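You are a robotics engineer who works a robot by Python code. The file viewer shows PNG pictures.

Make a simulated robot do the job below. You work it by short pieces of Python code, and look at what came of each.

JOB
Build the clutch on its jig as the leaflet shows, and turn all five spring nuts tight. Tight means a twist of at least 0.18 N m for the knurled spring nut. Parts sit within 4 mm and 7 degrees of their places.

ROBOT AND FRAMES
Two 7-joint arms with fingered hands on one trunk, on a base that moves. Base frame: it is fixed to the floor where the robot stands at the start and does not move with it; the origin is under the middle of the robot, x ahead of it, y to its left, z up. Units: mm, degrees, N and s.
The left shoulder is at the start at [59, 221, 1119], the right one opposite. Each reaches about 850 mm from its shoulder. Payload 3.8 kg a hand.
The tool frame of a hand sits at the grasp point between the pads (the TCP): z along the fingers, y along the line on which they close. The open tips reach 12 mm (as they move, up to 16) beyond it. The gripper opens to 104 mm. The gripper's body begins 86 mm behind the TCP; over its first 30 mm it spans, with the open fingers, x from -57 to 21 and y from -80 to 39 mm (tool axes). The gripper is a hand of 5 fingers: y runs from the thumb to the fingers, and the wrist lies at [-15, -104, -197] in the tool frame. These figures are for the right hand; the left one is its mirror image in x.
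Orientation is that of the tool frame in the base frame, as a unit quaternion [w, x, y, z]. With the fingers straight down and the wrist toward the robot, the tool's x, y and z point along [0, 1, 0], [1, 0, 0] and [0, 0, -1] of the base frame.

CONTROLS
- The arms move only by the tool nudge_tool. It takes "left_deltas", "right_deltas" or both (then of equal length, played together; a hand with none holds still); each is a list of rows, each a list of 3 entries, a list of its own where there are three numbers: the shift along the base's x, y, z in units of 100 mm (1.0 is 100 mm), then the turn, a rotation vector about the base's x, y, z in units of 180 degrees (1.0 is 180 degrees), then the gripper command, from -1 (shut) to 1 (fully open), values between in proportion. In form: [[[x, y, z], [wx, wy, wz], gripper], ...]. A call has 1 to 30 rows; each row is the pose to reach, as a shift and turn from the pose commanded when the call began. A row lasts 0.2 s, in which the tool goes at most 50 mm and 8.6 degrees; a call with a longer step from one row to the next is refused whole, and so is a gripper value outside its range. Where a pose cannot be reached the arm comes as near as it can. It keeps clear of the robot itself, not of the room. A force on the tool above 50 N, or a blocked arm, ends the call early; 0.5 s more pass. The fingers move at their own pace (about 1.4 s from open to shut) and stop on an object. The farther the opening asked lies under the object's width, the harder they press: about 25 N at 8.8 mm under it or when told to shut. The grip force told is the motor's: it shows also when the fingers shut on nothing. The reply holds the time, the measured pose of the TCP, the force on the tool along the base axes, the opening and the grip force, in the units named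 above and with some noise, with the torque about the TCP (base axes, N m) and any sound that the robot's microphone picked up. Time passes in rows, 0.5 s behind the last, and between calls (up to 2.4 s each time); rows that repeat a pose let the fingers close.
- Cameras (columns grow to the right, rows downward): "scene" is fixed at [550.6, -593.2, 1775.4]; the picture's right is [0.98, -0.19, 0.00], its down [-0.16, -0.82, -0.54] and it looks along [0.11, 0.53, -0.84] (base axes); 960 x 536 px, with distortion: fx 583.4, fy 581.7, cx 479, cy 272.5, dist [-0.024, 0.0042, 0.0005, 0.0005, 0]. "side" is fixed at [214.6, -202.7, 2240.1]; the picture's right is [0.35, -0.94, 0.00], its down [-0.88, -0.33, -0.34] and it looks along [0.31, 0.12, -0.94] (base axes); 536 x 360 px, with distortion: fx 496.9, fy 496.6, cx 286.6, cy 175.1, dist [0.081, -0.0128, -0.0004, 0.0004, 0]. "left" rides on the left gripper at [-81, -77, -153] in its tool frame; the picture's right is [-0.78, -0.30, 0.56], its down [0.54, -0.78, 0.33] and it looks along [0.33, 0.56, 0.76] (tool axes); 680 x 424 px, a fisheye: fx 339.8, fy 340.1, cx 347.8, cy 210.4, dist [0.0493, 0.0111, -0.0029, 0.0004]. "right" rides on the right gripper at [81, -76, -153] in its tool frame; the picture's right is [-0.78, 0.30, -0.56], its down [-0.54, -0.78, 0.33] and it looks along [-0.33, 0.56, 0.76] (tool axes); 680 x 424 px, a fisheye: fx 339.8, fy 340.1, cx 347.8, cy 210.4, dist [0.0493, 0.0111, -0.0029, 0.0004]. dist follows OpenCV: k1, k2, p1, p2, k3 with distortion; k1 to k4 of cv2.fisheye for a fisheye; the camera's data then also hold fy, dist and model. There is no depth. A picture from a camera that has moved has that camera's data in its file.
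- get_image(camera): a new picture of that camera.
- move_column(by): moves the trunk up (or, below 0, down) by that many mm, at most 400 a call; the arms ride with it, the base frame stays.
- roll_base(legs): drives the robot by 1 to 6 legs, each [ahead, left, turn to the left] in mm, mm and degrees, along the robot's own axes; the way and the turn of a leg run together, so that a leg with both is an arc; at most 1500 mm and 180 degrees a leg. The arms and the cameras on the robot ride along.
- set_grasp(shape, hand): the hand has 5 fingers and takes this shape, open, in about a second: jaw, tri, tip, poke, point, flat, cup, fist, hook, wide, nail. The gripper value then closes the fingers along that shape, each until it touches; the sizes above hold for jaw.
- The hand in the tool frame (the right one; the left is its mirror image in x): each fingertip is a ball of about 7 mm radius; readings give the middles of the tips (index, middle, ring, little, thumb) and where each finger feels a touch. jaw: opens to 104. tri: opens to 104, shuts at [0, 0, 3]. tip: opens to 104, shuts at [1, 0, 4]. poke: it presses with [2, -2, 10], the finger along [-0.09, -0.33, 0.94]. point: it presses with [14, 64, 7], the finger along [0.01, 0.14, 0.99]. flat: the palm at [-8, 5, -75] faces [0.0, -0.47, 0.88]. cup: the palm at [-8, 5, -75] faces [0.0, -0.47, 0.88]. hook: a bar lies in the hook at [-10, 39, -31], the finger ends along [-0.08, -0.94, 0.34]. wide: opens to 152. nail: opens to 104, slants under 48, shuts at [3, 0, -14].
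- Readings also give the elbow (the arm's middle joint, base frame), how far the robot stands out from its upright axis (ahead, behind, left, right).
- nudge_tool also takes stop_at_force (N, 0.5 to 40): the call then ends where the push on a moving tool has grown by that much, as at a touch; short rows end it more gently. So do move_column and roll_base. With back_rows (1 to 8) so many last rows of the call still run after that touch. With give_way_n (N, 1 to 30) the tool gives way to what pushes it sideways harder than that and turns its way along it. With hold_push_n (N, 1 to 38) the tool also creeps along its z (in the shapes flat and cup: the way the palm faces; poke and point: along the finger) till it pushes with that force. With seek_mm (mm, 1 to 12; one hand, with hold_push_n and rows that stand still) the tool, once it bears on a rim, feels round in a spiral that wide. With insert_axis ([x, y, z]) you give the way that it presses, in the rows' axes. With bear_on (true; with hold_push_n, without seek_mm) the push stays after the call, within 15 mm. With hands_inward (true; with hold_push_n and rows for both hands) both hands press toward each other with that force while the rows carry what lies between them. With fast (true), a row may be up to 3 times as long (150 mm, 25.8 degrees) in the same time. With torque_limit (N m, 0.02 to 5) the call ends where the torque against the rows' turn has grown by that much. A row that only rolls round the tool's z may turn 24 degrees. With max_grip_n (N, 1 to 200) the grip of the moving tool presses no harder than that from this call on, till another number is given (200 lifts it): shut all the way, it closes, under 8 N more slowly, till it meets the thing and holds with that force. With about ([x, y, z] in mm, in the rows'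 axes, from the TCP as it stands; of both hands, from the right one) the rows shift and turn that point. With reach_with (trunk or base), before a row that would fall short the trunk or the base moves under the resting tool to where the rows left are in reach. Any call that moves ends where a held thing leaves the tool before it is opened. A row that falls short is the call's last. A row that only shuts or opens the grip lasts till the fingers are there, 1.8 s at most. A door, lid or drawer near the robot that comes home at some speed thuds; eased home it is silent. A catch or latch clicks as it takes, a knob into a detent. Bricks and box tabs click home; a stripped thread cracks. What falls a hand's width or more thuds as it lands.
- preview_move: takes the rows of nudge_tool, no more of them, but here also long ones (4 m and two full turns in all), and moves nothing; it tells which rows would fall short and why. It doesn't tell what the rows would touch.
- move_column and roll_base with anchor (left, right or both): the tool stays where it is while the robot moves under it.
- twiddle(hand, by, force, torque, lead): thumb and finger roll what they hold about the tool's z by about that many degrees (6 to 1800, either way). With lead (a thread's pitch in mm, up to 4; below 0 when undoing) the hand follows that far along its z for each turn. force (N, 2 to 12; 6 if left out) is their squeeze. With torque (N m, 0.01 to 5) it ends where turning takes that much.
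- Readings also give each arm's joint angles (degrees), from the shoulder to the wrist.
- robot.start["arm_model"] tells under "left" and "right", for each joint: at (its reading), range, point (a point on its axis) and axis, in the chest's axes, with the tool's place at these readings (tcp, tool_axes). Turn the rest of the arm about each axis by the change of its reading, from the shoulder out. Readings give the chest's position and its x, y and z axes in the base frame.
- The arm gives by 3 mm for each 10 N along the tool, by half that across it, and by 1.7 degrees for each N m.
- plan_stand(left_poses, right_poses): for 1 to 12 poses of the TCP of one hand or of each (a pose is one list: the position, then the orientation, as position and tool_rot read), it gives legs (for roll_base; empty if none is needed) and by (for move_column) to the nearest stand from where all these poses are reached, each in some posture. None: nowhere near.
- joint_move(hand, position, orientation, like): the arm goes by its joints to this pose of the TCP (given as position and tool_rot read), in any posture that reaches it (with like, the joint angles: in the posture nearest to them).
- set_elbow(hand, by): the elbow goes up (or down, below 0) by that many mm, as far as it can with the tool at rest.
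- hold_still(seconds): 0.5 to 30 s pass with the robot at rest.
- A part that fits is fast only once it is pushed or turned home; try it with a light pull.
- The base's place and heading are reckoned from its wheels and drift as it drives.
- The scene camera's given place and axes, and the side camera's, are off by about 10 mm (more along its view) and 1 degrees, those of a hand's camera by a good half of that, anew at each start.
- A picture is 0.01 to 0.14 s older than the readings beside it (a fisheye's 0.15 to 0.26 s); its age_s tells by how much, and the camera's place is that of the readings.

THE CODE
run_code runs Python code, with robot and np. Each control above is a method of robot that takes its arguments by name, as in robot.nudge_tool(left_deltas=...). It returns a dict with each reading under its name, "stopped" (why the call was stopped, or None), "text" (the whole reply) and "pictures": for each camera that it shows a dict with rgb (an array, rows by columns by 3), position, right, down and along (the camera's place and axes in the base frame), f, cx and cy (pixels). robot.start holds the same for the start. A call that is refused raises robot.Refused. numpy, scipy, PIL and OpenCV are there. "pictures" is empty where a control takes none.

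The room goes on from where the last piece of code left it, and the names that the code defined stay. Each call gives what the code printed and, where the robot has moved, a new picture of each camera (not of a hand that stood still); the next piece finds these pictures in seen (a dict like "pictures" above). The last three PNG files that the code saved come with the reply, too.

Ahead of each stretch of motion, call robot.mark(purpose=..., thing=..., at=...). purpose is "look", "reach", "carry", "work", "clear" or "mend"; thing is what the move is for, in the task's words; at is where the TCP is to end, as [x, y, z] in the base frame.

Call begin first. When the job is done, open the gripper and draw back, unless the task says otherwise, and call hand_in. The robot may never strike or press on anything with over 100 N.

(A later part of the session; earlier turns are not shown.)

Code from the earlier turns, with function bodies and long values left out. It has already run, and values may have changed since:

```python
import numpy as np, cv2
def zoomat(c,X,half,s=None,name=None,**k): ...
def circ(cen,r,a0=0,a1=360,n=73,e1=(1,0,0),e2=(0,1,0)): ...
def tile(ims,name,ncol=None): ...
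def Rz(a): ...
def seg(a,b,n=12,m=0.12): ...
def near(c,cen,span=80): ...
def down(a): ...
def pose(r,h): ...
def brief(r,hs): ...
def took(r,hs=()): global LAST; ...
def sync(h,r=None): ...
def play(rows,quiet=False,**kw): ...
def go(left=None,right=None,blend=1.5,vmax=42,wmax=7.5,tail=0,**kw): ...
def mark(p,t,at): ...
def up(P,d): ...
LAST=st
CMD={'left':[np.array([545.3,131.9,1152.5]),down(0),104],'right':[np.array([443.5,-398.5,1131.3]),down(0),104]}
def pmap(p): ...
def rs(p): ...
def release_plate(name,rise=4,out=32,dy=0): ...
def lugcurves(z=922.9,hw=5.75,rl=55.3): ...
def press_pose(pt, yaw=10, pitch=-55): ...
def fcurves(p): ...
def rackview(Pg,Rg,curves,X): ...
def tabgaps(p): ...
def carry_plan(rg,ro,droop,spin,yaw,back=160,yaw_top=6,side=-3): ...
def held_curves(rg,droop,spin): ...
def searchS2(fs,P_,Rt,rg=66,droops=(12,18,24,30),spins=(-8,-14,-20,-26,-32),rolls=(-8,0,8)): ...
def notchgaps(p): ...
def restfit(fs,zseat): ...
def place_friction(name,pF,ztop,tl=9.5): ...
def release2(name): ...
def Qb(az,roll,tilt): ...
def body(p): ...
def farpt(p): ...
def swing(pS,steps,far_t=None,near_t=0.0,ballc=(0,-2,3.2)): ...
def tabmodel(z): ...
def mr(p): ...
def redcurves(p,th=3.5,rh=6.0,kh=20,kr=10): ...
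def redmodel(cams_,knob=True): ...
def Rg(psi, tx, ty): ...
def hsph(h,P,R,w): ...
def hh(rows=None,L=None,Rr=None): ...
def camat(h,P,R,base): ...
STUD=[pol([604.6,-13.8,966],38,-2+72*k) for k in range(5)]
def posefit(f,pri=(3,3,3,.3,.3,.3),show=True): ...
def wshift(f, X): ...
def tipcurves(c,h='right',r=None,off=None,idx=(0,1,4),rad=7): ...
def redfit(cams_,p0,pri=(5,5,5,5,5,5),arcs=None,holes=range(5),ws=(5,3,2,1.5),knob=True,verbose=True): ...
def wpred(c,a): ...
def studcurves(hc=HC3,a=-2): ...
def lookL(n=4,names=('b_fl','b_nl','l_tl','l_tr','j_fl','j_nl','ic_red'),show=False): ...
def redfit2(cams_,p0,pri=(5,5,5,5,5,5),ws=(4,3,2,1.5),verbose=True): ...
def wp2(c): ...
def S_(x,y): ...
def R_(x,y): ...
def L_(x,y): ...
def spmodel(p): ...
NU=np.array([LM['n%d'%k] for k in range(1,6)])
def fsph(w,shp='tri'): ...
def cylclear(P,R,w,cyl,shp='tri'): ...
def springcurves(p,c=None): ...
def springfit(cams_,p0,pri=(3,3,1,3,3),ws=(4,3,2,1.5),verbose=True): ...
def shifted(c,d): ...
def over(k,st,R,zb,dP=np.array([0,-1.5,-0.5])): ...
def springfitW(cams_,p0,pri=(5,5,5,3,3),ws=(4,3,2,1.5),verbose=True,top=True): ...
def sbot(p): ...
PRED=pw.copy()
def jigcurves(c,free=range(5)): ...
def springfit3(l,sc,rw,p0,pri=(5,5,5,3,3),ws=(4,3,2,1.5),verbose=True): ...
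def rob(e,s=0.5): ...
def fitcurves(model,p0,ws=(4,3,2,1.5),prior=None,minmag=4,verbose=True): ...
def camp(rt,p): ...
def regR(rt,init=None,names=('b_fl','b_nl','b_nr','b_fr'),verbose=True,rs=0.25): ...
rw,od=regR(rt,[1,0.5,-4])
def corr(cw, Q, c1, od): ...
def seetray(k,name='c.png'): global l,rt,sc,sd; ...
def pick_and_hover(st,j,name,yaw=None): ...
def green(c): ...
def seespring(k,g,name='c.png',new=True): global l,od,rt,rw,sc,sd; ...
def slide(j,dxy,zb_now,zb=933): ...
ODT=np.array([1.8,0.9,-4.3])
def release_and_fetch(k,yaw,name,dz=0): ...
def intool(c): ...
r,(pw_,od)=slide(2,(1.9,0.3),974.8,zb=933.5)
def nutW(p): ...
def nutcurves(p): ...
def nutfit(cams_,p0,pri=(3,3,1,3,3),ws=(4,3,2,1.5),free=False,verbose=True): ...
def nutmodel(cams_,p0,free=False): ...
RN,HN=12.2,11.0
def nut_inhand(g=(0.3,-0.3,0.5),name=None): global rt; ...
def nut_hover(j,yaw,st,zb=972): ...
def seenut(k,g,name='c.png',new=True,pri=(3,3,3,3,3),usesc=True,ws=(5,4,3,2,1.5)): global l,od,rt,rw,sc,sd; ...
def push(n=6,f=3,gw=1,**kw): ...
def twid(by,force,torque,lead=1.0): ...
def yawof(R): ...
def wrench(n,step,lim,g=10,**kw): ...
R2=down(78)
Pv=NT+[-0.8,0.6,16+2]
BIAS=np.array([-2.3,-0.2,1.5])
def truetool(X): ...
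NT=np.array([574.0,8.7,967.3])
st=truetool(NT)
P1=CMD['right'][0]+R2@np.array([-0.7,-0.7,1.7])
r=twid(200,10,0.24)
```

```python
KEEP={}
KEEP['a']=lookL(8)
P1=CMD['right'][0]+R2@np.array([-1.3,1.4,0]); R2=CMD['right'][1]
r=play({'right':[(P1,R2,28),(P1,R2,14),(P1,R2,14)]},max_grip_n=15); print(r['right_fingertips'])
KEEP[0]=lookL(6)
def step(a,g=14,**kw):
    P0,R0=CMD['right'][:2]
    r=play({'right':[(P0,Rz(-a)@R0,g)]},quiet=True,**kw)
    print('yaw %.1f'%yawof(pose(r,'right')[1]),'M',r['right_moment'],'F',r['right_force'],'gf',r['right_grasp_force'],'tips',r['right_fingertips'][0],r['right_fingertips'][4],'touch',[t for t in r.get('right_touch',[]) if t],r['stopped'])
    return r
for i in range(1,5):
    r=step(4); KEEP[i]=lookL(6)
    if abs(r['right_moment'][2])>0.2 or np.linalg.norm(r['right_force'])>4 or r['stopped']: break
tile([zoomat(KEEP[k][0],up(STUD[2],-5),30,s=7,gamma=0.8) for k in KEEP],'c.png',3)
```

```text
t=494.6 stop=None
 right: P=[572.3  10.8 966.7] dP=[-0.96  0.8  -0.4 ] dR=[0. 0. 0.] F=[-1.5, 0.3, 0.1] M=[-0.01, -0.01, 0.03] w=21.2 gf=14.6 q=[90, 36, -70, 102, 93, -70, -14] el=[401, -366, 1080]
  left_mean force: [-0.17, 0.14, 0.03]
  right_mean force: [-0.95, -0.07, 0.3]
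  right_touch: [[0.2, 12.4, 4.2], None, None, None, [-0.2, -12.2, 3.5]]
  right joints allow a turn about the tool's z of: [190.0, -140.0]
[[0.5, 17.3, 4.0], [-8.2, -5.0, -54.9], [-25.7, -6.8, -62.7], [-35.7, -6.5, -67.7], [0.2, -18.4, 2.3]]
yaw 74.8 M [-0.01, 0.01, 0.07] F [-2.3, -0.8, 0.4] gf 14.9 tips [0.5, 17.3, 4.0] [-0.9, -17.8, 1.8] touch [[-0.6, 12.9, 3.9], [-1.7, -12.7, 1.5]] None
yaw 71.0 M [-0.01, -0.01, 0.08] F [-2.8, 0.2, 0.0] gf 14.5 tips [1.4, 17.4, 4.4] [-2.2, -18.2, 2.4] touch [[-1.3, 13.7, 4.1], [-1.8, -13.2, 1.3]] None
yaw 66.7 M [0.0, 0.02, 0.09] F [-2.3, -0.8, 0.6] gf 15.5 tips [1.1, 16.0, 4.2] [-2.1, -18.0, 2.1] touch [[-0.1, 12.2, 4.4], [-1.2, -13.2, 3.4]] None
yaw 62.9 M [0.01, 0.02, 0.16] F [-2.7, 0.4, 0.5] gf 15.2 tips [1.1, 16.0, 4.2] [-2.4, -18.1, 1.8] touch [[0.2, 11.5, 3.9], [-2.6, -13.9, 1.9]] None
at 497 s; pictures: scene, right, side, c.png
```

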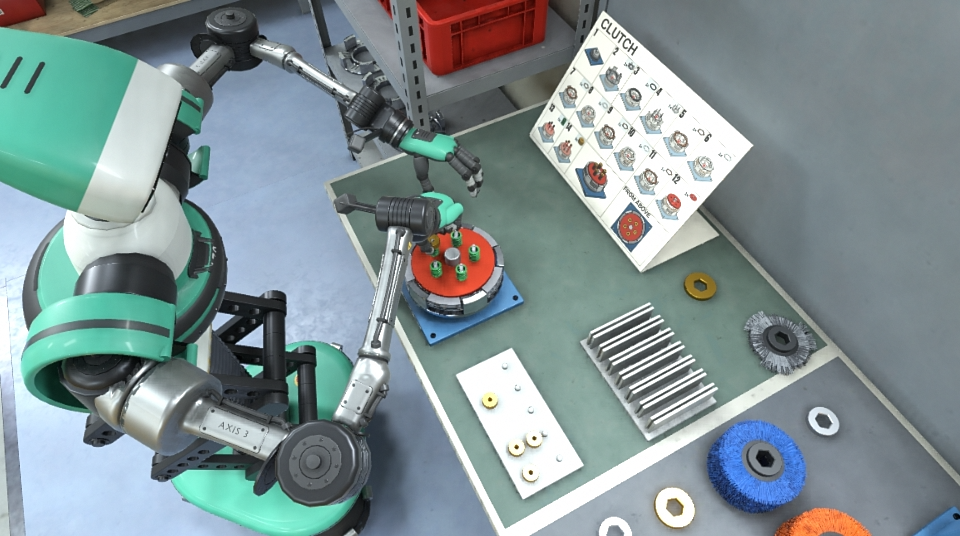

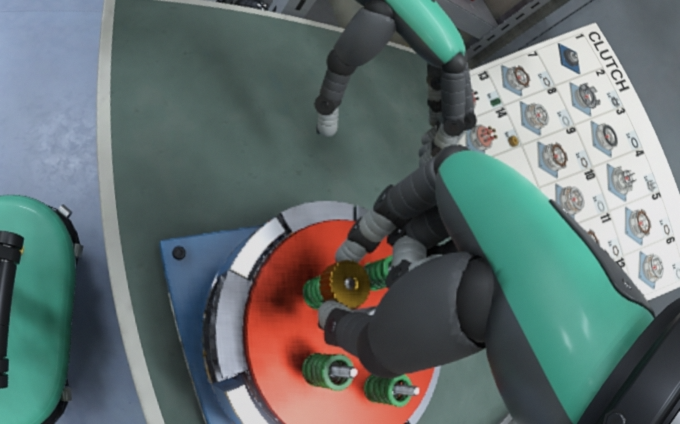

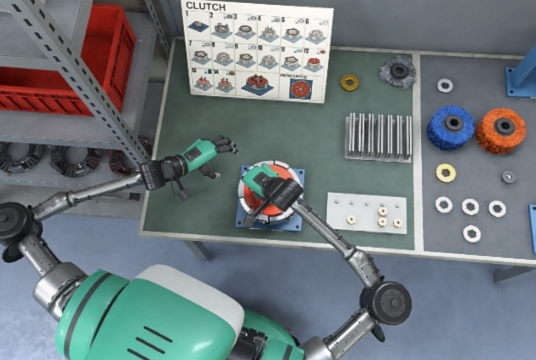

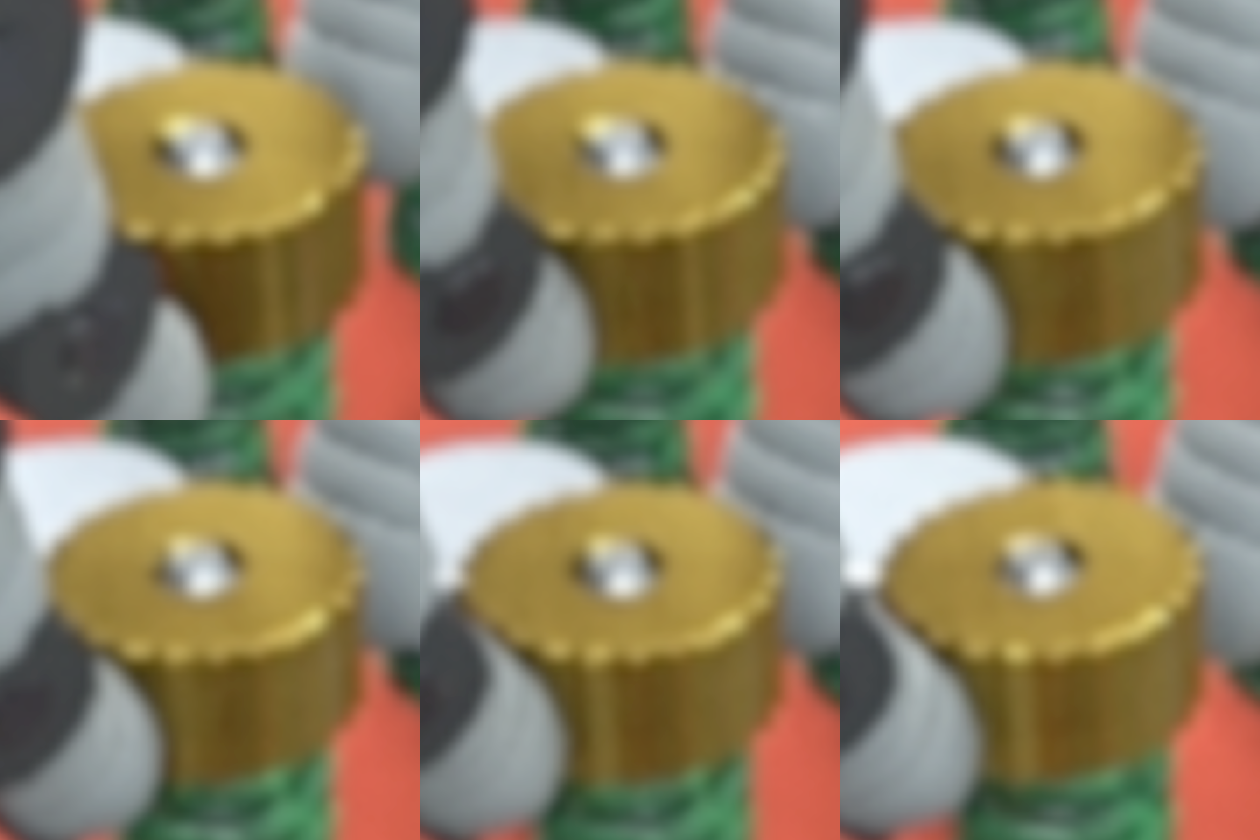

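```python
def step(a,g=12,k=0.25,**kw):
    P0,R0=CMD['right'][:2]; F=np.array(LAST['right_force']); F[2]=0
    r=play({'right':[(P0+np.clip(k*F,-.7,.7),Rz(-a)@R0,g)]},quiet=True,**kw); R=pose(r,'right')[1]
    print('yaw %.1f'%yawof(R),'Mz',r['right_moment'][2],'Ftool',(R.T@r['right_force']).round(1),'gf',r['right_grasp_force'],'tips',r['right_fingertips'][0],r['right_fingertips'][4],'touch',[t for t in r.get('right_touch',[]) if t],r['stopped'],r.get('sound',''))
    return r
for i in range(5,9):
    r=step(3.5,max_grip_n=19); KEEP[i]=lookL(6)
    if abs(r['right_moment'][2])>0.235 or np.linalg.norm(r['right_force'])>5 or r['stopped']: break
tile([zoomat(KEEP[k][0],up(STUD[2],-5),30,s=7,gamma=0.8) for k in list(KEEP)[5:]],'c.png',3)
```

```text
yaw 59.1 Mz 0.1 Ftool [ 1.4 -1.7  0.1] gf 19.2 tips [1.1, 16.0, 4.2] [-2.5, -16.4, 1.3] touch [[0.1, 12.3, 4.1], [-3.2, -13.2, 1.7]] None 
yaw 55.9 Mz 0.22 Ftool [2.9 1.4 0.3] gf 18.8 tips [0.4, 16.2, 2.8] [-2.5, -16.4, 1.3] touch [[-0.3, 13.3, 2.7], [-3.9, -11.3, 1.6]] None 
yaw 52.3 Mz 0.01 Ftool [ 7.5 11.3 -0.4] gf 13.3 tips [1.8, 9.3, 2.1] [9.9, 4.7, -4.7] touch [[1.7, 6.7, 2.1], [4.2, 3.6, 0.1]] None
at 499 s; pictures: scene, right, side, c.png
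```

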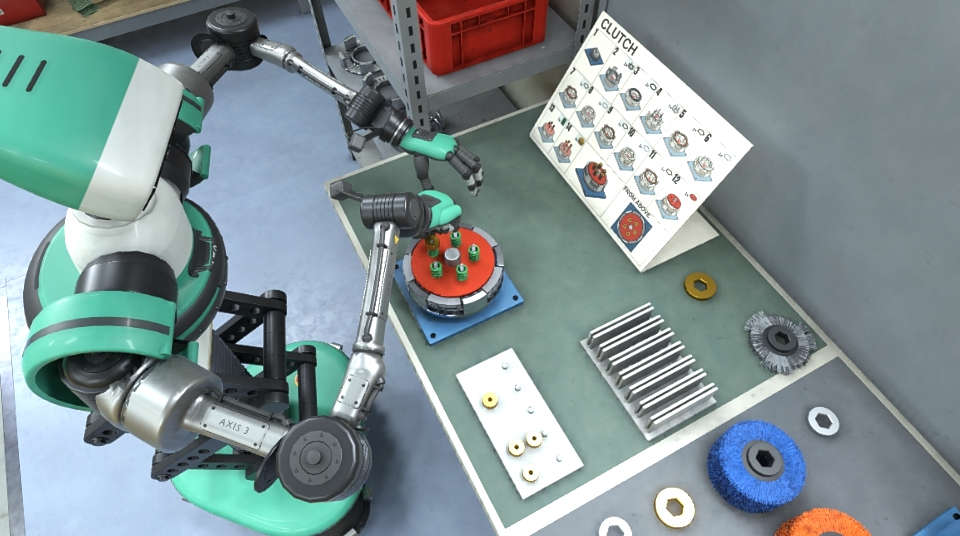

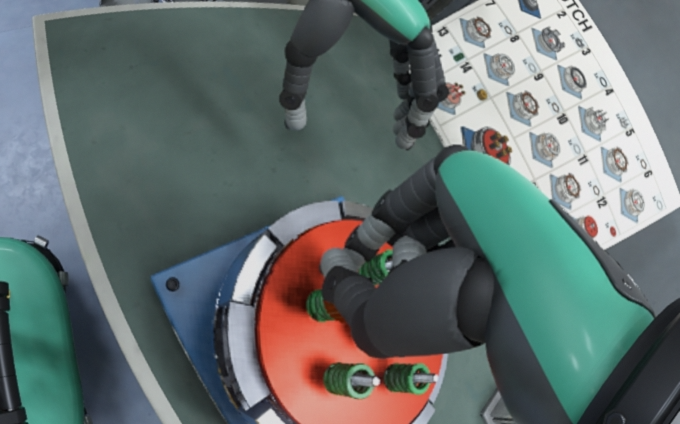

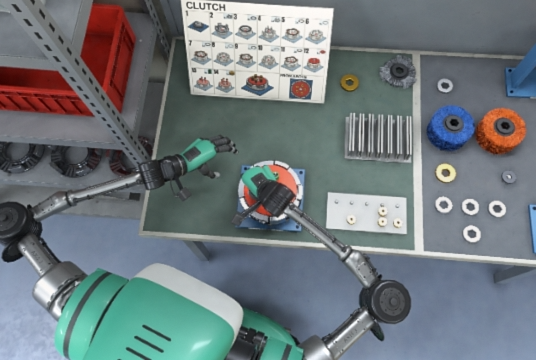

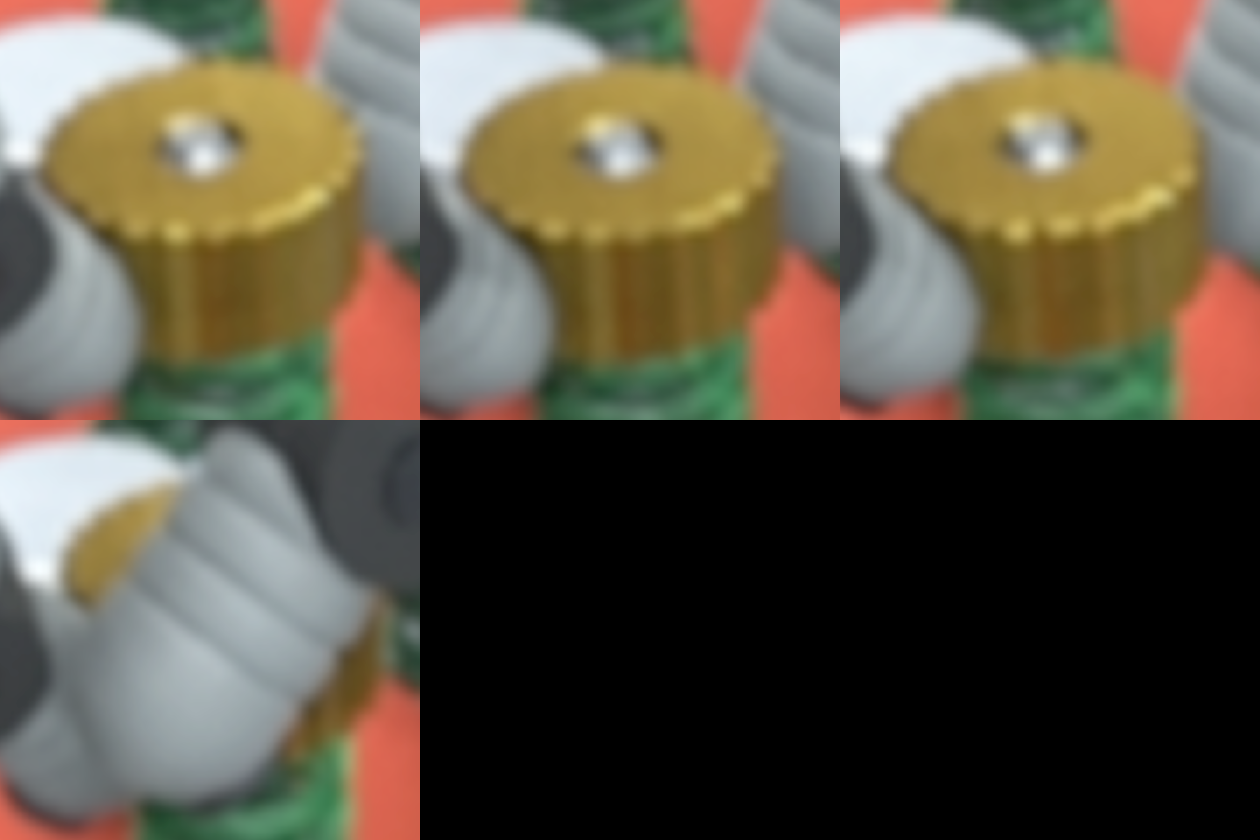

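```python
mark('mend','first spring nut',up(STUD[2],25))
P0,R0,g0=CMD['right']; d=np.array(LAST['right_force']); d[2]=0; d/=np.linalg.norm(d); print(d,pose(LAST,'right')[0]-P0)
r=play({'right':[(P0+6*d+[0,0,3],R0,15),(P0+11*d+[0,0,8],R0,15),(P0+13*d+[0,0,15],R0,16),(P0+10*d+[0,0,26],R0,20)]}); print(r['right_fingertips'])
l,sc,rt,sd=lookL()
tile([zoomat(l,[605,-14,950],100,s=4),zoomat(sc,[605,-14,950],50,s=8)],'c.png')
```

```text
[0.07 1.   0.  ] [-0.26  6.68 -0.2 ]
t=500.4 stop=None
 right: P=[573.1  21.4 992.9] dP=[ 0.7  0.8 -0.2] dR=[-0.18  0.03  0.28] F=[0.1, 0.7, 0.5] M=[0.03, 0.01, 0.02] w=19.8 gf=0.1 q=[95, 35, -72, 110, 77, -71, 22] el=[406, -363, 1102]
  right joints allow a turn about the tool's z of: [180.0, -160.0]
[[0.7, 16.6, 4.4], [-8.6, -4.3, -46.7], [-23.9, -7.2, -54.8], [-36.1, -8.7, -61.4], [-1.0, -17.6, 3.1]]
at 500 s; pictures: scene, right, side, c.png
```

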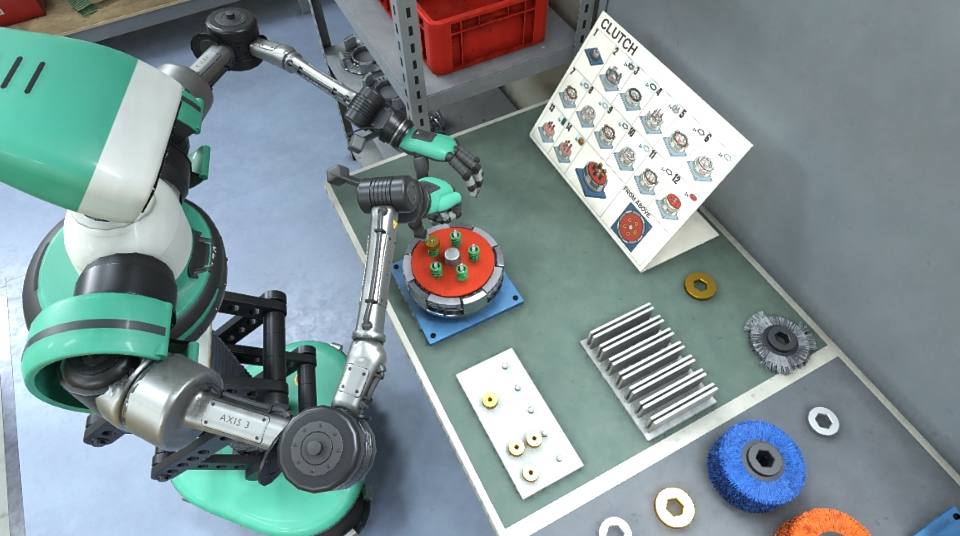

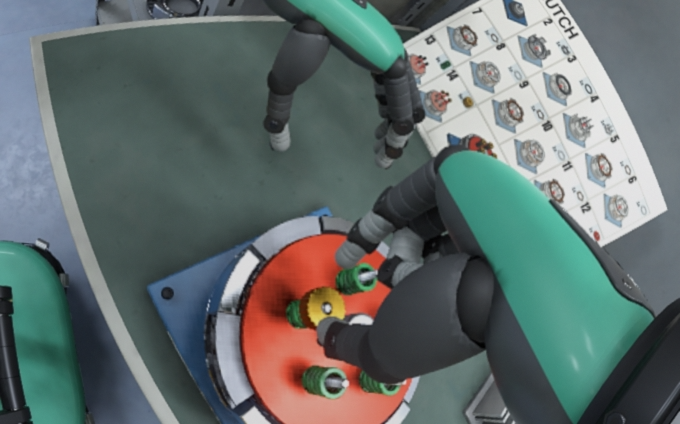

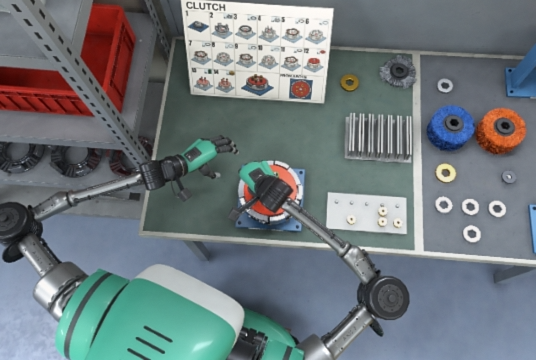

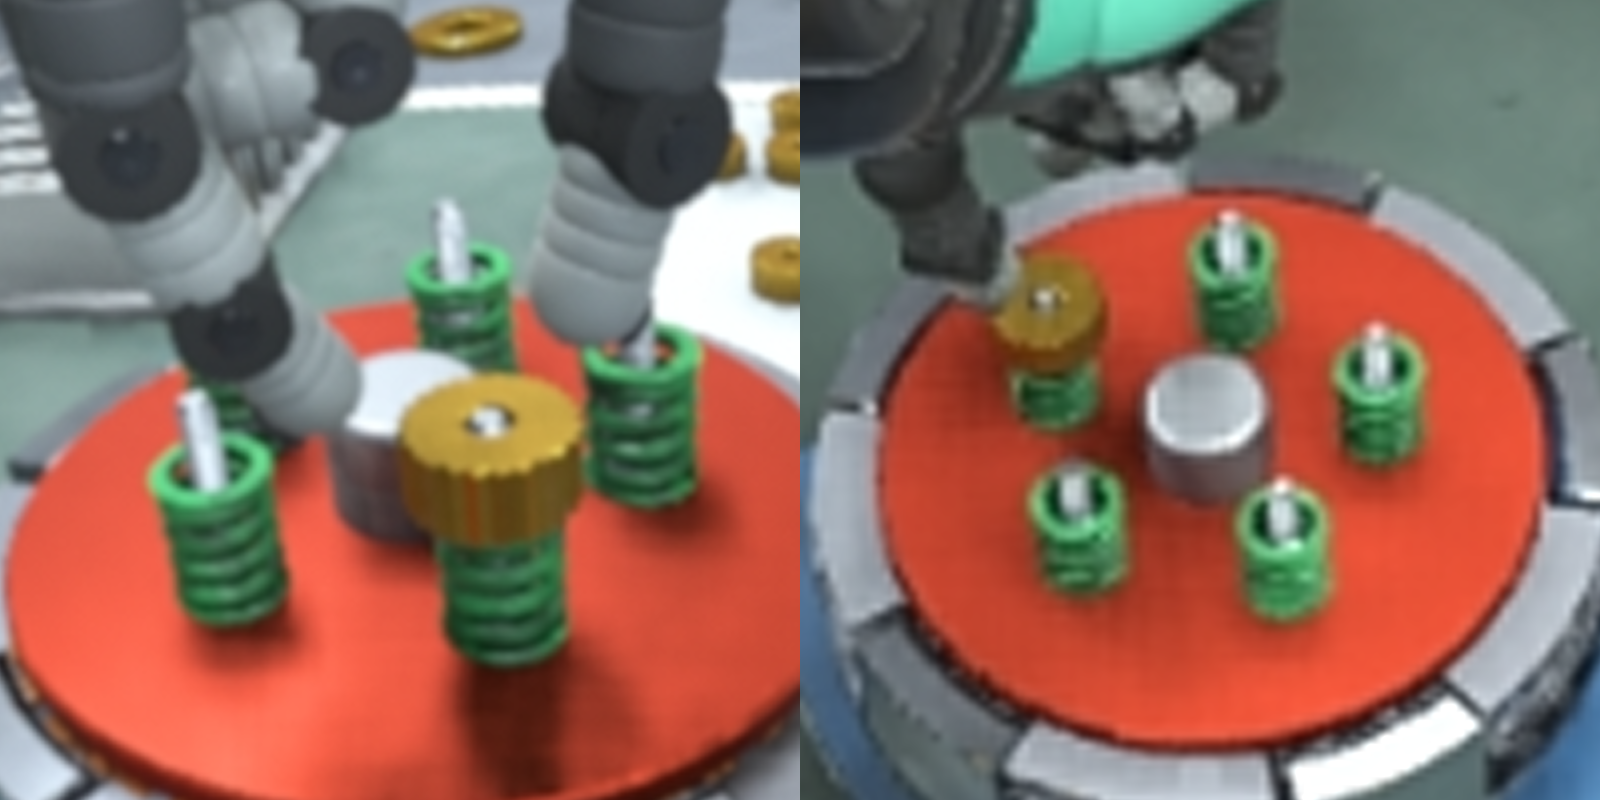

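```python
def fetch_nut(k,yaw,name,lift=0):
    P0,R0,g0=CMD['right']; R1=down(yaw); P1=up(NU[k],0)-ODT-np.array([-0.5,-0.5,-0.5])
    wp=[]
    if lift: mark('clear','spring nut',up(P0,lift)); go(right=[(up(P0,3),None,33,8),(up(P0,lift),None,34,20)],blend=1,quiet=True); P0=CMD['right'][0]
    mark('reach',name,P1)
    return go(right=[([0.7*P0[0]+0.3*P1[0],-100,992],None,36),(up(P1,55)+[0,10,0],R1,36),(up(P1,15),R1,36,22)],tail=2)
def seetraynut(k,name='c.png'):
    global l,sc,rt,sd
    l,sc,rt,sd=lookL(); pn=nutfit([rt],np.r_[NU[k]-ODT,0,0],pri=(4,4,.1,.1,.1),ws=(6,4,3,2,1.5)); P,R=intool(rt); st=R.T@(pn[:3]-P); print('nut top in tool',st,'world-reading',NU[k]-pn[:3])
    cv=[(circ(s,3,n=17),4) for s in STUD]
    tile([zoomat(l,[605,-14,955],90,s=620/180,curves=cv),zoomat(sc,[605,-14,955],36,s=620/72,curves=cv),zoomat(rt,pn[:3],80,s=620/160,curves=nutcurves(pn)+tipcurves(rt,off=P-pose(LAST,'right')[0],idx=(0,4)),gamma=0.8)],name)
    return st
r=fetch_nut(1,10,'second spring nut')
st=seetraynut(1)
```

```text
t=503.3 stop=None
 right: P=[ 621.3 -255.3  886.5] dP=[0.56 0.07 0.04] dR=[ 0.13  0.34 -0.02] F=[0.1, -0.3, 0.1] M=[0.02, 0.01, 0.01] w=31.7 gf=0.0 q=[79, 72, -72, 116, 62, -61, 39] el=[262, -493, 1083]
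  left_mean force: [0.07, 0.05, 0.1]
  right_mean force: [0.39, 0.07, -0.34]
  right joints allow a turn about the tool's z of: [140.0, -190.0]
fit [ 619.85 -254.56  870.95    0.      0.  ] n 54 med 0.32 inl 0.89
nut top in tool [-0.05 -0.53 15.37] world-reading [ 2.18 -0.41 -4.29]
at 503 s; pictures: scene, right, side, c.png
```

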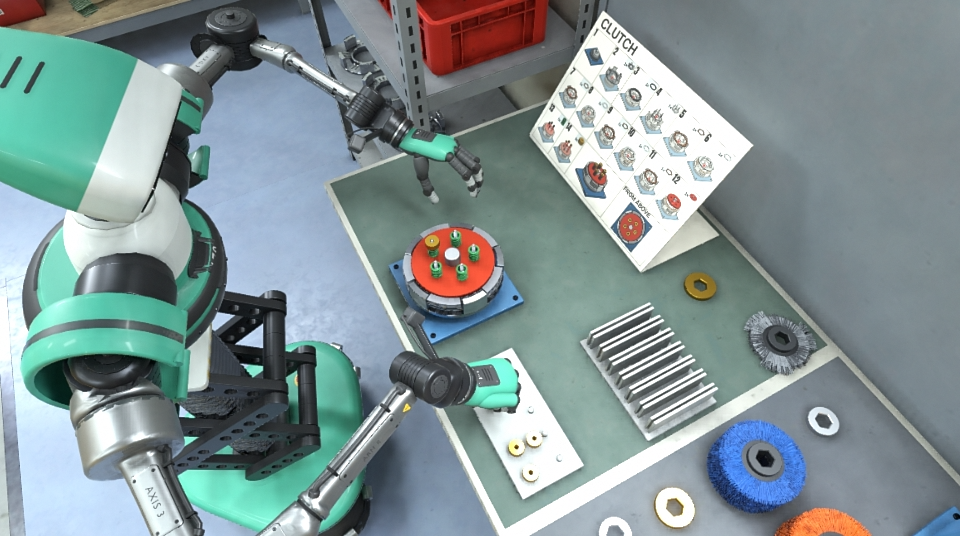

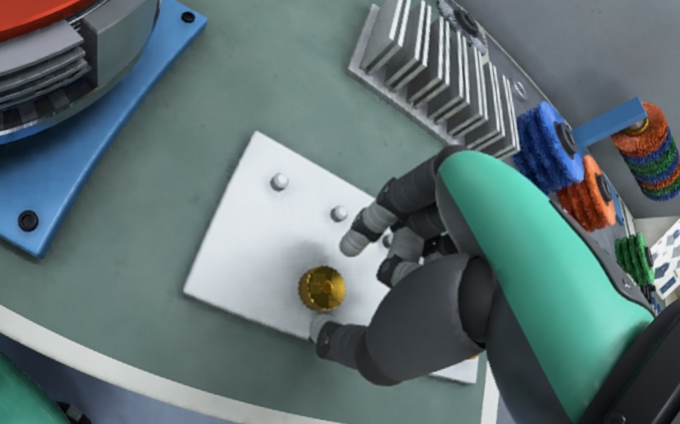

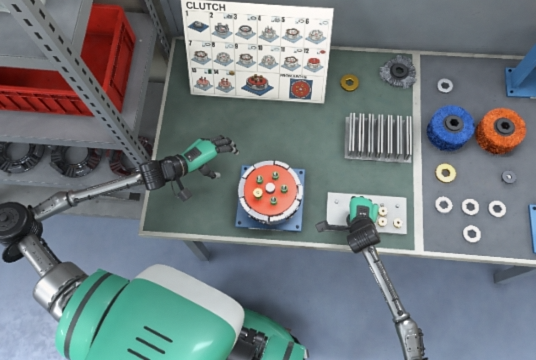

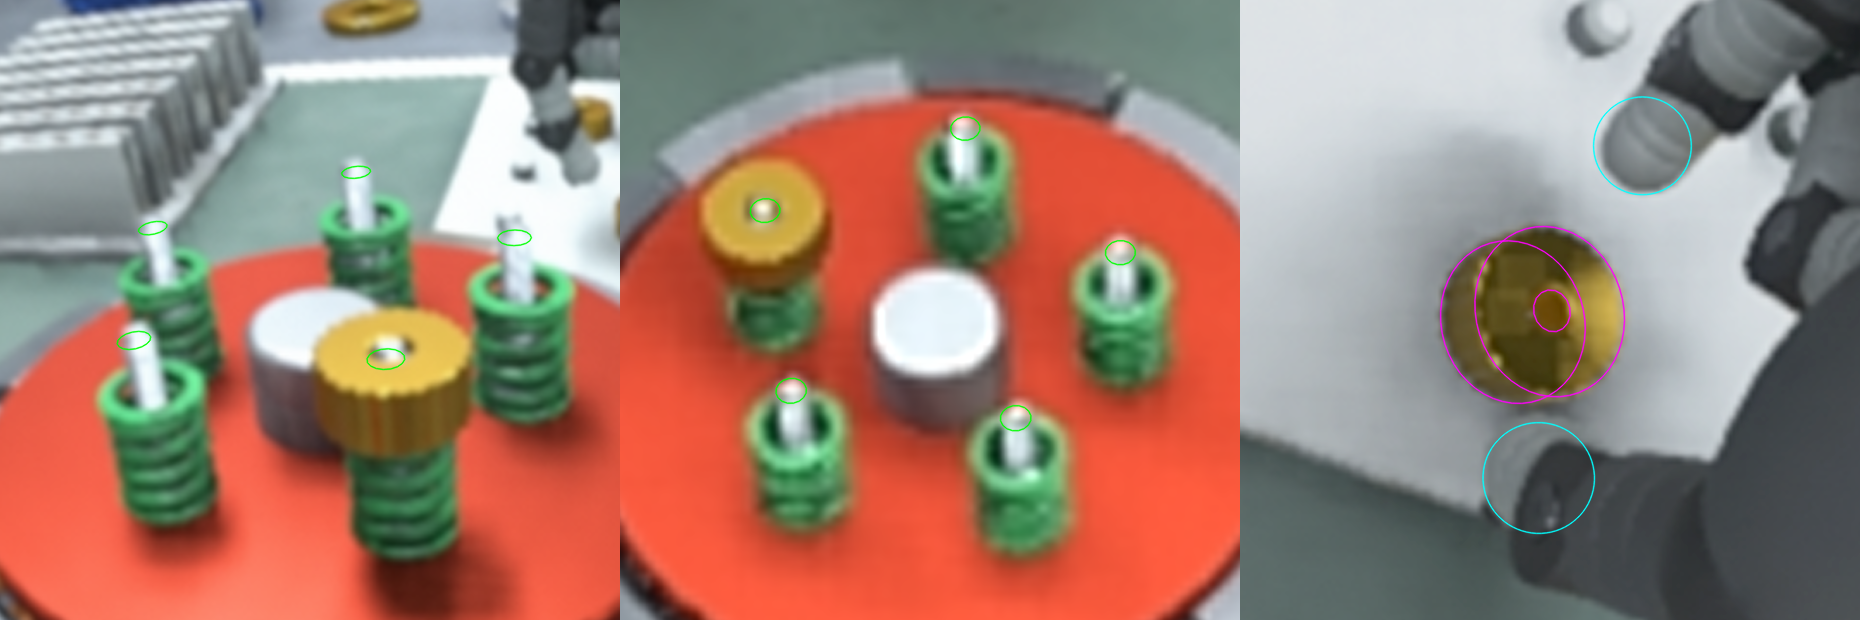

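```python
def refit_red(verbose=False):
    global PRED
    def m(p):
        W=pmap([p[0],p[1],931.2,0,0,0]); o=[]
        for c in (l,sc):
            a0,a1=near(c,PRED[:3],85)
            o.append((c,W(circ([0,0,0],73.4,a0+180,a1+180,45)),{'chw':[1,-1,0],'minmag':25}))
            o.append((c,W(circ([0,0,-4],73.4,a0+15,a1-15,40)),{'chw':[1,-1,0],'minmag':25}))
        return o
    p=fitcurves(m,PRED[:2],ws=(3,2,1.5),prior=(2,2),verbose=verbose); PRED[:2]=p
refit_red(True)
def seenut(k,g,name='c.png',new=True,pri=(3,3,3,3,3),usesc=True,ws=(5,4,3,2,1.5)):
    global l,sc,rt,sd,rw,od
    if new: l,sc,rt,sd=lookL(); refit_red(); rw,od=regR(rt,[0,1,-1],verbose=False)
    pw_=nutfit([l,rw]+([sc] if usesc else []),g,pri=pri,ws=ws); b=nutW(pw_)(np.array([[0,0,-HN]]))[0]; P,R=intool(rw)
    print('top',pw_[:3],'bottom',b,'offset',(b-STUD[k])[:2],'tilt',pw_[3:],'top-CMD',pw_[:3]-CMD['right'][0],'true in tool',R.T@(pw_[:3]-P)-BIAS,'red',PRED[:2])
    cv=nutcurves(pw_)+[(circ(STUD[k],3,n=17),4),(seg(STUD[k],up(STUD[k],-15),m=0),4)]
    ims=[zoomat(l,pw_[:3]-[0,0,10],45,s=7,curves=cv),zoomat(sc,pw_[:3]-[0,0,10],21,s=15,curves=cv),zoomat(rw,pw_[:3]-[0,0,15],63,s=5,curves=cv,gamma=0.8)]
    tile(ims,name); return pw_,b
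def pick_nut(st,j,yaw,name):
    R1=CMD['right'][1]; P1=CMD['right'][0]+R1@(st-np.array([0.3,-0.3,0]))
    r=go(right=[(up(P1,5),None,35,5),(up(P1,-2),None,33,3)],blend=1,stop_at_force=1.5)
    P1=up(CMD['right'][0],0.3)
    r=play({'right':[(P1,R1,27),(P1,R1,12),(P1,R1,12)]},max_grip_n=8); t=r.get('right_touch')
    if r['stopped'] or t is None or t[0] is None or t[4] is None or not 21<t[0][1]-t[4][1]<28: print('check grip'); return None
    mark('carry',name,up(STUD[j],4))
    R2=down(yaw); Pv=np.r_[STUD[j][:2],973+HN]-np.array([-0.5,-0.5,-3.0])
    wp=[(up(P1,16),None,None,9),(P1+[0,12,60],None,None),([0.8*Pv[0]+0.2*P1[0],-105,998],R2,None),(up(Pv,10),None,None),(Pv,None,None,8)]
    r=go(right=wp,vmax=38,tail=2)
    return seenut(j,np.r_[STUD[j][:2],984,0,0])
o=pick_nut(st,0,10,'second spring nut')
```

```text
fit [604.83 -13.77] n 125 med 0.18 inl 0.98
t=505.2 stop=stopped in row 6 (right hand): the force on the tool changed by as much as was asked; the commanded pose now lies on the row's line, as far along as the tool got
 right: P=[ 620.7 -256.4  870.5] dP=[ 0.13 -0.64  1.41] dR=[ 0.15  0.18 -0.02] F=[0.3, 0.3, 1.1] M=[0.04, -0.04, 0.02] w=31.6 gf=0.0 q=[78, 72, -73, 116, 60, -59, 40] el=[260, -491, 1080]
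  right_touch: [[2.3, 26.1, 13.2], None, None, None, None]
  right joints allow a turn about the tool's z of: [140.0, -190.0]
  stopped in row 6 (right hand): the force on the tool changed by as much as was asked; the commanded pose now lies on the row's line, as far along as the tool got
t=506.5 stop=None
 right: P=[ 619.4 -256.1  870.7] dP=[-1.3  0.3 -0.1] dR=[ 0.01 -0.16 -0.18] F=[0.0, 0.3, -0.1] M=[0.02, 0.02, -0.03] w=24.8 gf=8.1 q=[77, 73, -73, 117, 59, -58, 40] el=[260, -495, 1081]
  left_mean force: [0.33, -0.04, 0.07]
  right_mean force: [0.12, 0.32, 0.13]
  right_touch: [[-0.5, 12.7, 2.9], None, None, None, [0.3, -13.2, 2.2]]
  right joints allow a turn about the tool's z of: [140.0, -190.0]
t=509.6 stop=None
 right: P=[642.6 -12.3 986.4] dP=[-0.48  2.33 -0.6 ] dR=[ 0.01 -0.16 -0.18] F=[-0.8, -0.2, 0.0] M=[0.0, -0.02, 0.0] w=22.7 gf=7.9 q=[94, 30, -73, 103, 56, -87, 59] el=[418, -340, 1098]
  left_mean force: [-0.37, 0.02, 0.01]
  right_mean force: [-0.17, -0.08, -0.3]
  right_touch: [[0.6, 12.0, 4.0], None, None, None, [0.5, -13.0, 2.7]]
  right joints allow a turn about the tool's z of: [120.0, -140.0]
fit [642.6  -12.12 981.68  -0.83   1.22] n 89 med 0.32 inl 0.76
top [642.6  -12.12 981.68] bottom [642.36 -12.28 970.68] offset [-0.22  2.85] tilt [-0.83  1.22] top-CMD [-0.48  2.51 -5.32] true in tool [2.21 0.4  0.81] red [604.96 -14.02]
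at 510 s; pictures: scene, right, side, c.png
```

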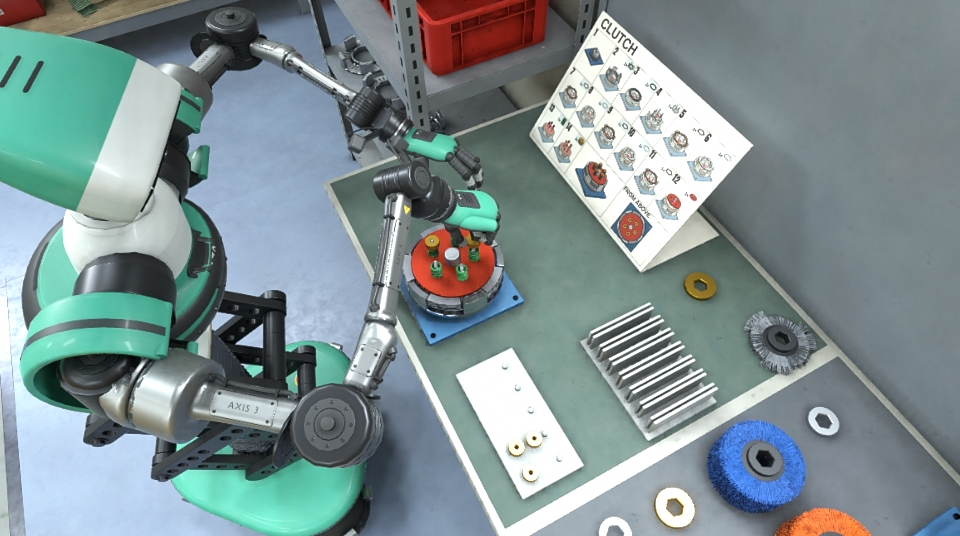

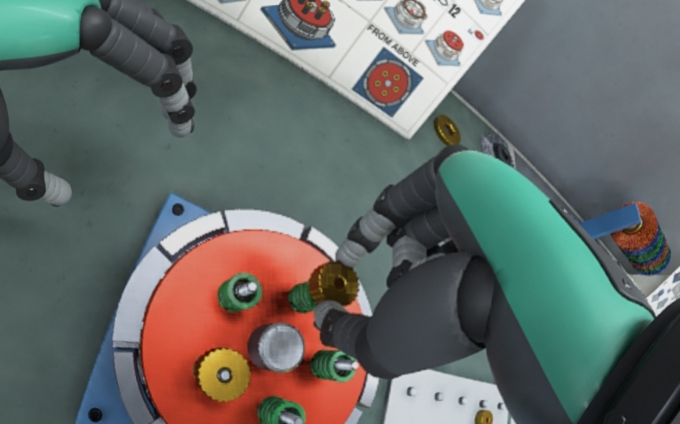

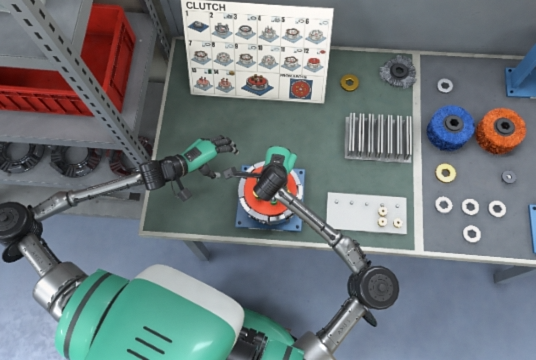

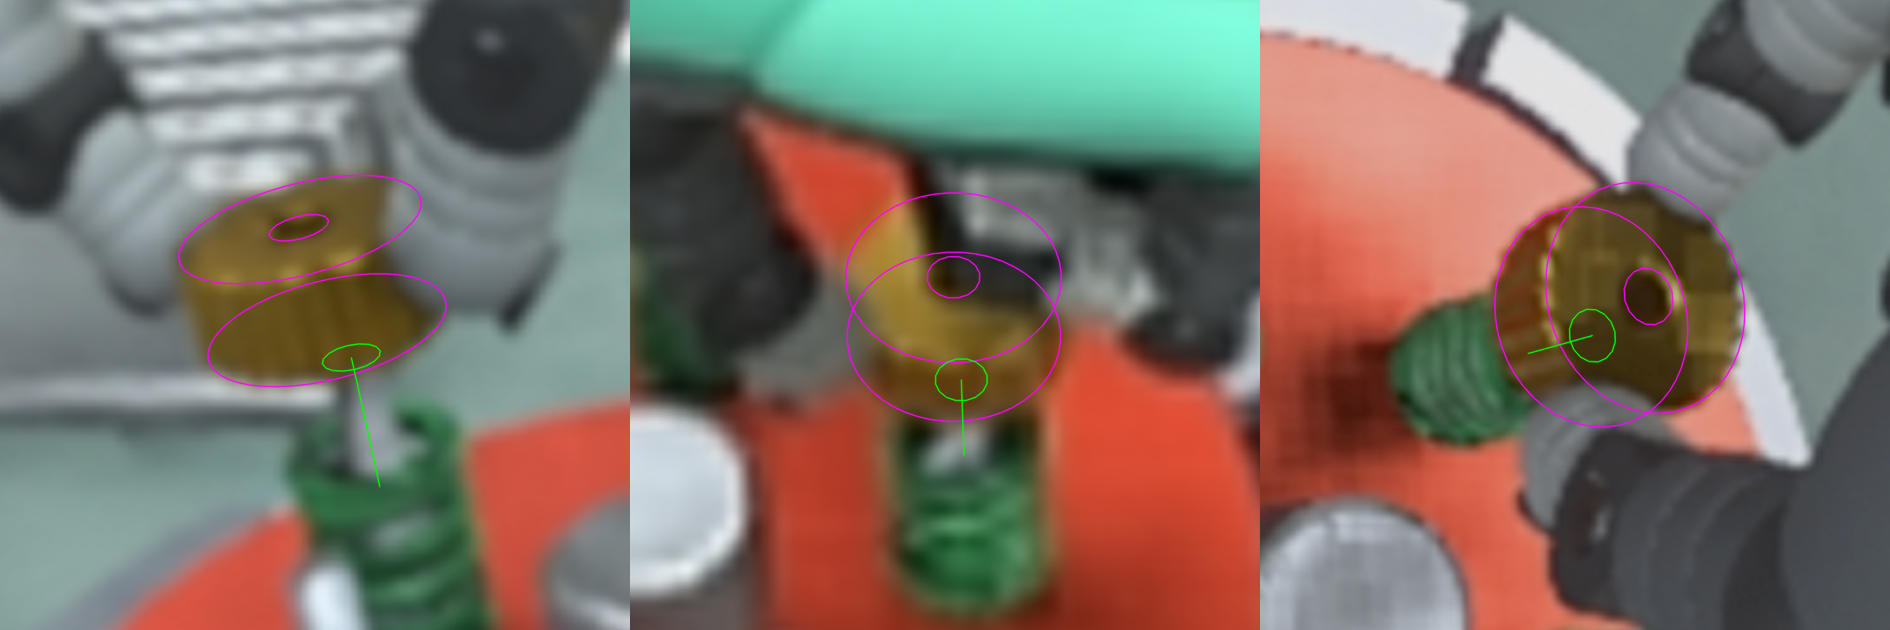

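```python
def lower_nut(j,dxy,zb_now,zb=962):
    P1=CMD['right'][0]+[dxy[0],dxy[1],0]
    r=go(right=[(up(P1,-max(0.5,zb_now-970)),None,None,3),(up(P1,zb-zb_now),None,None,2.5)],blend=1,stop_at_force=2.5)
    return r,seenut(j,np.r_[STUD[j][:2],zb+HN+1,0,0])
r,(pw_,b)=lower_nut(0,(-0.1,-3.0),970.7)
```

```text
t=511.1 stop=None
 right: P=[643.4 -15.9 978. ] dP=[ 0.42  1.73 -0.3 ] dR=[ 0.01 -0.16 -0.18] F=[0.1, 0.3, -1.2] M=[-0.01, -0.03, -0.05] w=24.6 gf=7.6 q=[94, 30, -73, 104, 55, -86, 59] el=[419, -342, 1092]
  right_touch: [[1.3, 12.7, 2.8], None, None, None, [0.9, -13.4, 2.6]]
  right joints allow a turn about the tool's z of: [130.0, -140.0]
fit [643.27 -15.06 974.12  -1.63   0.69] n 90 med 0.32 inl 0.73
top [643.27 -15.06 974.12] bottom [643.14 -15.38 963.13] offset [ 0.56 -0.25] tilt [-1.63  0.69] top-CMD [ 0.29  2.56 -4.18] true in tool [2.26 0.52 2.01] red [605.11 -13.91]
at 511 s; pictures: scene, right, side, c.png
```

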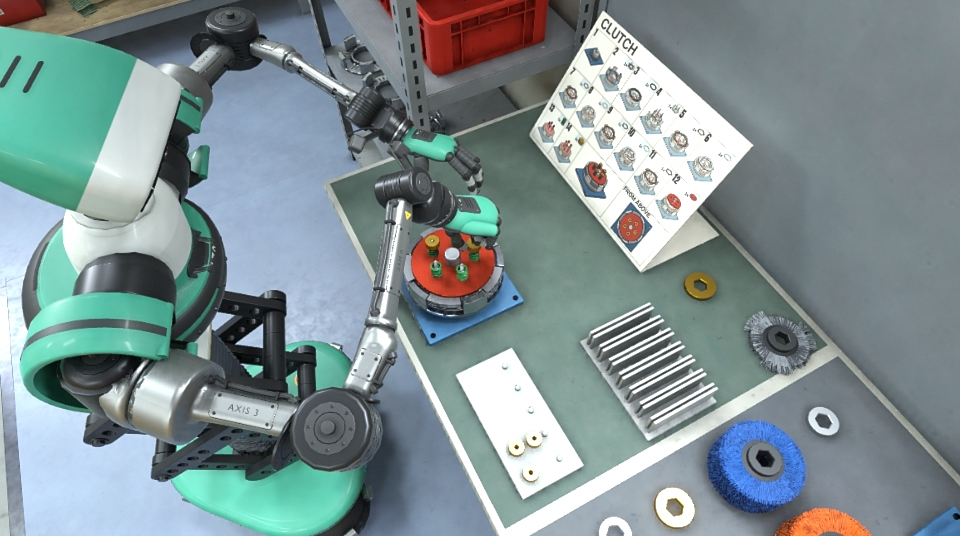

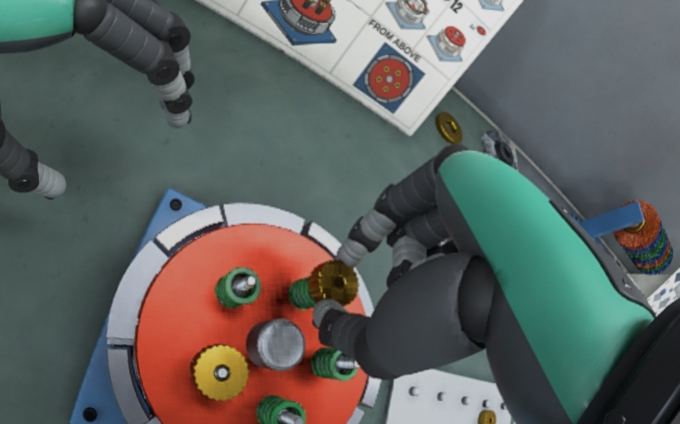

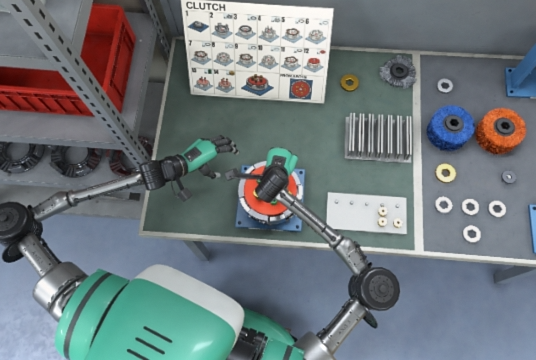

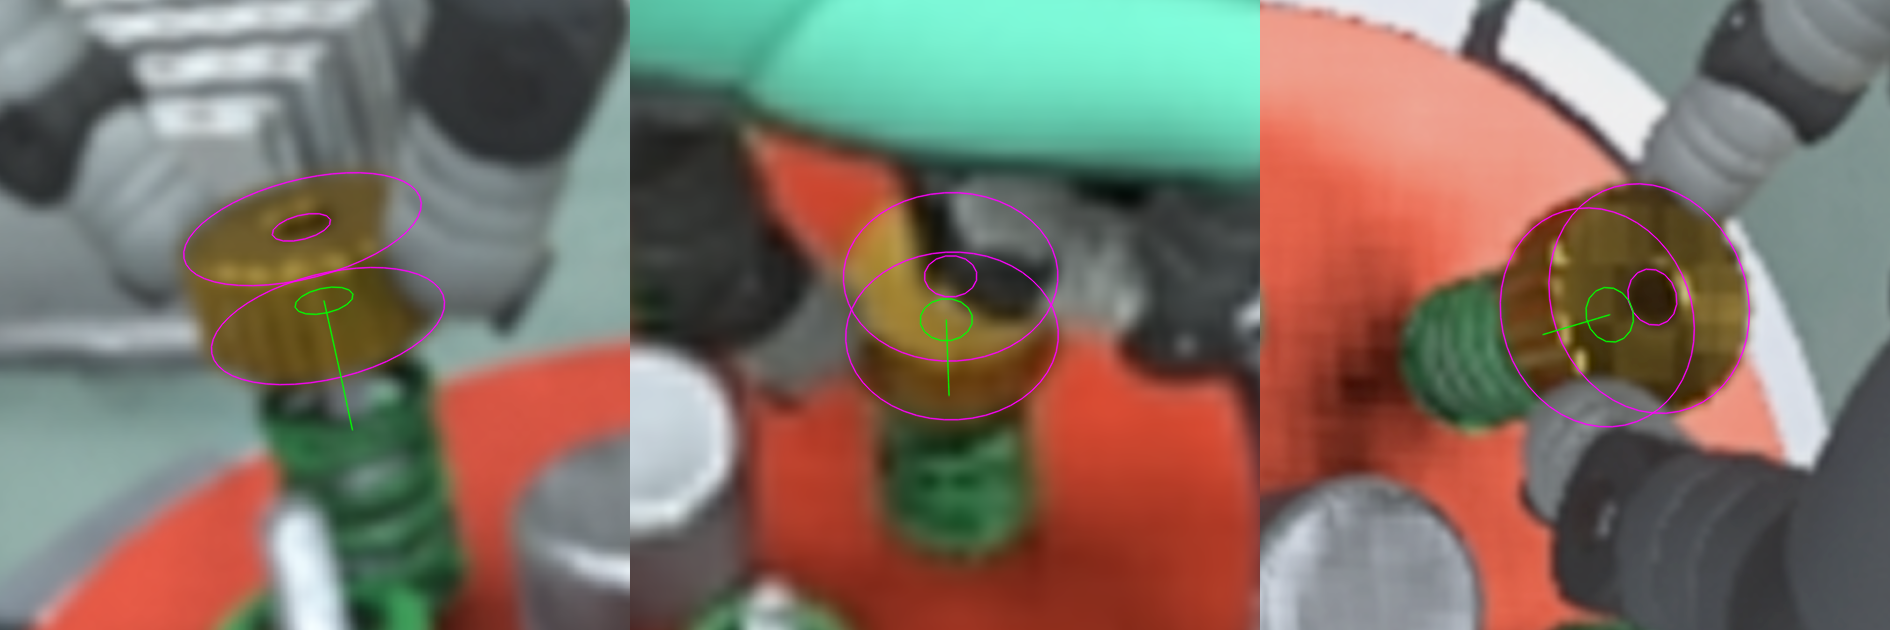

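```python
def seat_and_run(j,name,by=1020):
    global r
    r=push(7,3,1)
    pw_,b=seenut(j,np.r_[STUD[j][:2],970.5,0,0],pri=(1,1,3,2,2),name='b.png')
    if pw_[2]>971.3 or r['stopped']: print('not on the thread yet'); return
    mark('work',name,up(STUD[j],0))
    P0,R2,g0=CMD['right']; P1=up(P0,-2.5)
    r=play({'right':[(P0,R2,31),(P0,R2,31),(P1,R2,31)]})
    r=took(robot.twiddle(hand='right',by=by,force=6,lead=1.0)); brief(r,['right']); print(r['right_fingertips']); sync('right',r); CMD['right'][2]=r['right_width']
    return seenut(j,np.r_[STUD[j][:2],967.5,0,0],pri=(1,1,3,.5,.5))
o=seat_and_run(0,'second spring nut')
```

```text
t=512.7 stop=None
 right: P=[642.5 -16.8 974.9] dP=[-0.48  0.83 -3.4 ] dR=[-0.06 -0.25 -0.18] F=[-1.5, -0.7, 3.0] M=[-0.01, -0.02, -0.01] w=25.4 gf=7.5 q=[93, 30, -73, 104, 55, -86, 59] el=[417, -343, 1094]
  left_mean force: [-0.01, -0.2, -0.14]
  right_mean force: [-0.64, 0.05, 1.6]
  right_touch: [[0.7, 11.8, 2.4], None, None, None, [0.2, -12.9, 2.0]]
  right joints allow a turn about the tool's z of: [130.0, -140.0]
fit [642.47 -14.54 971.35  -0.53   0.17] n 80 med 0.26 inl 0.79
top [642.47 -14.54 971.35] bottom [642.43 -14.64 960.36] offset [-0.14  0.49] tilt [-0.53  0.17] top-CMD [-0.03  2.26 -3.55] true in tool [ 2.81  0.11 -0.31] red [605.3  -13.88]
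not on the thread yet
at 513 s; pictures: scene, right, side, b.png
```

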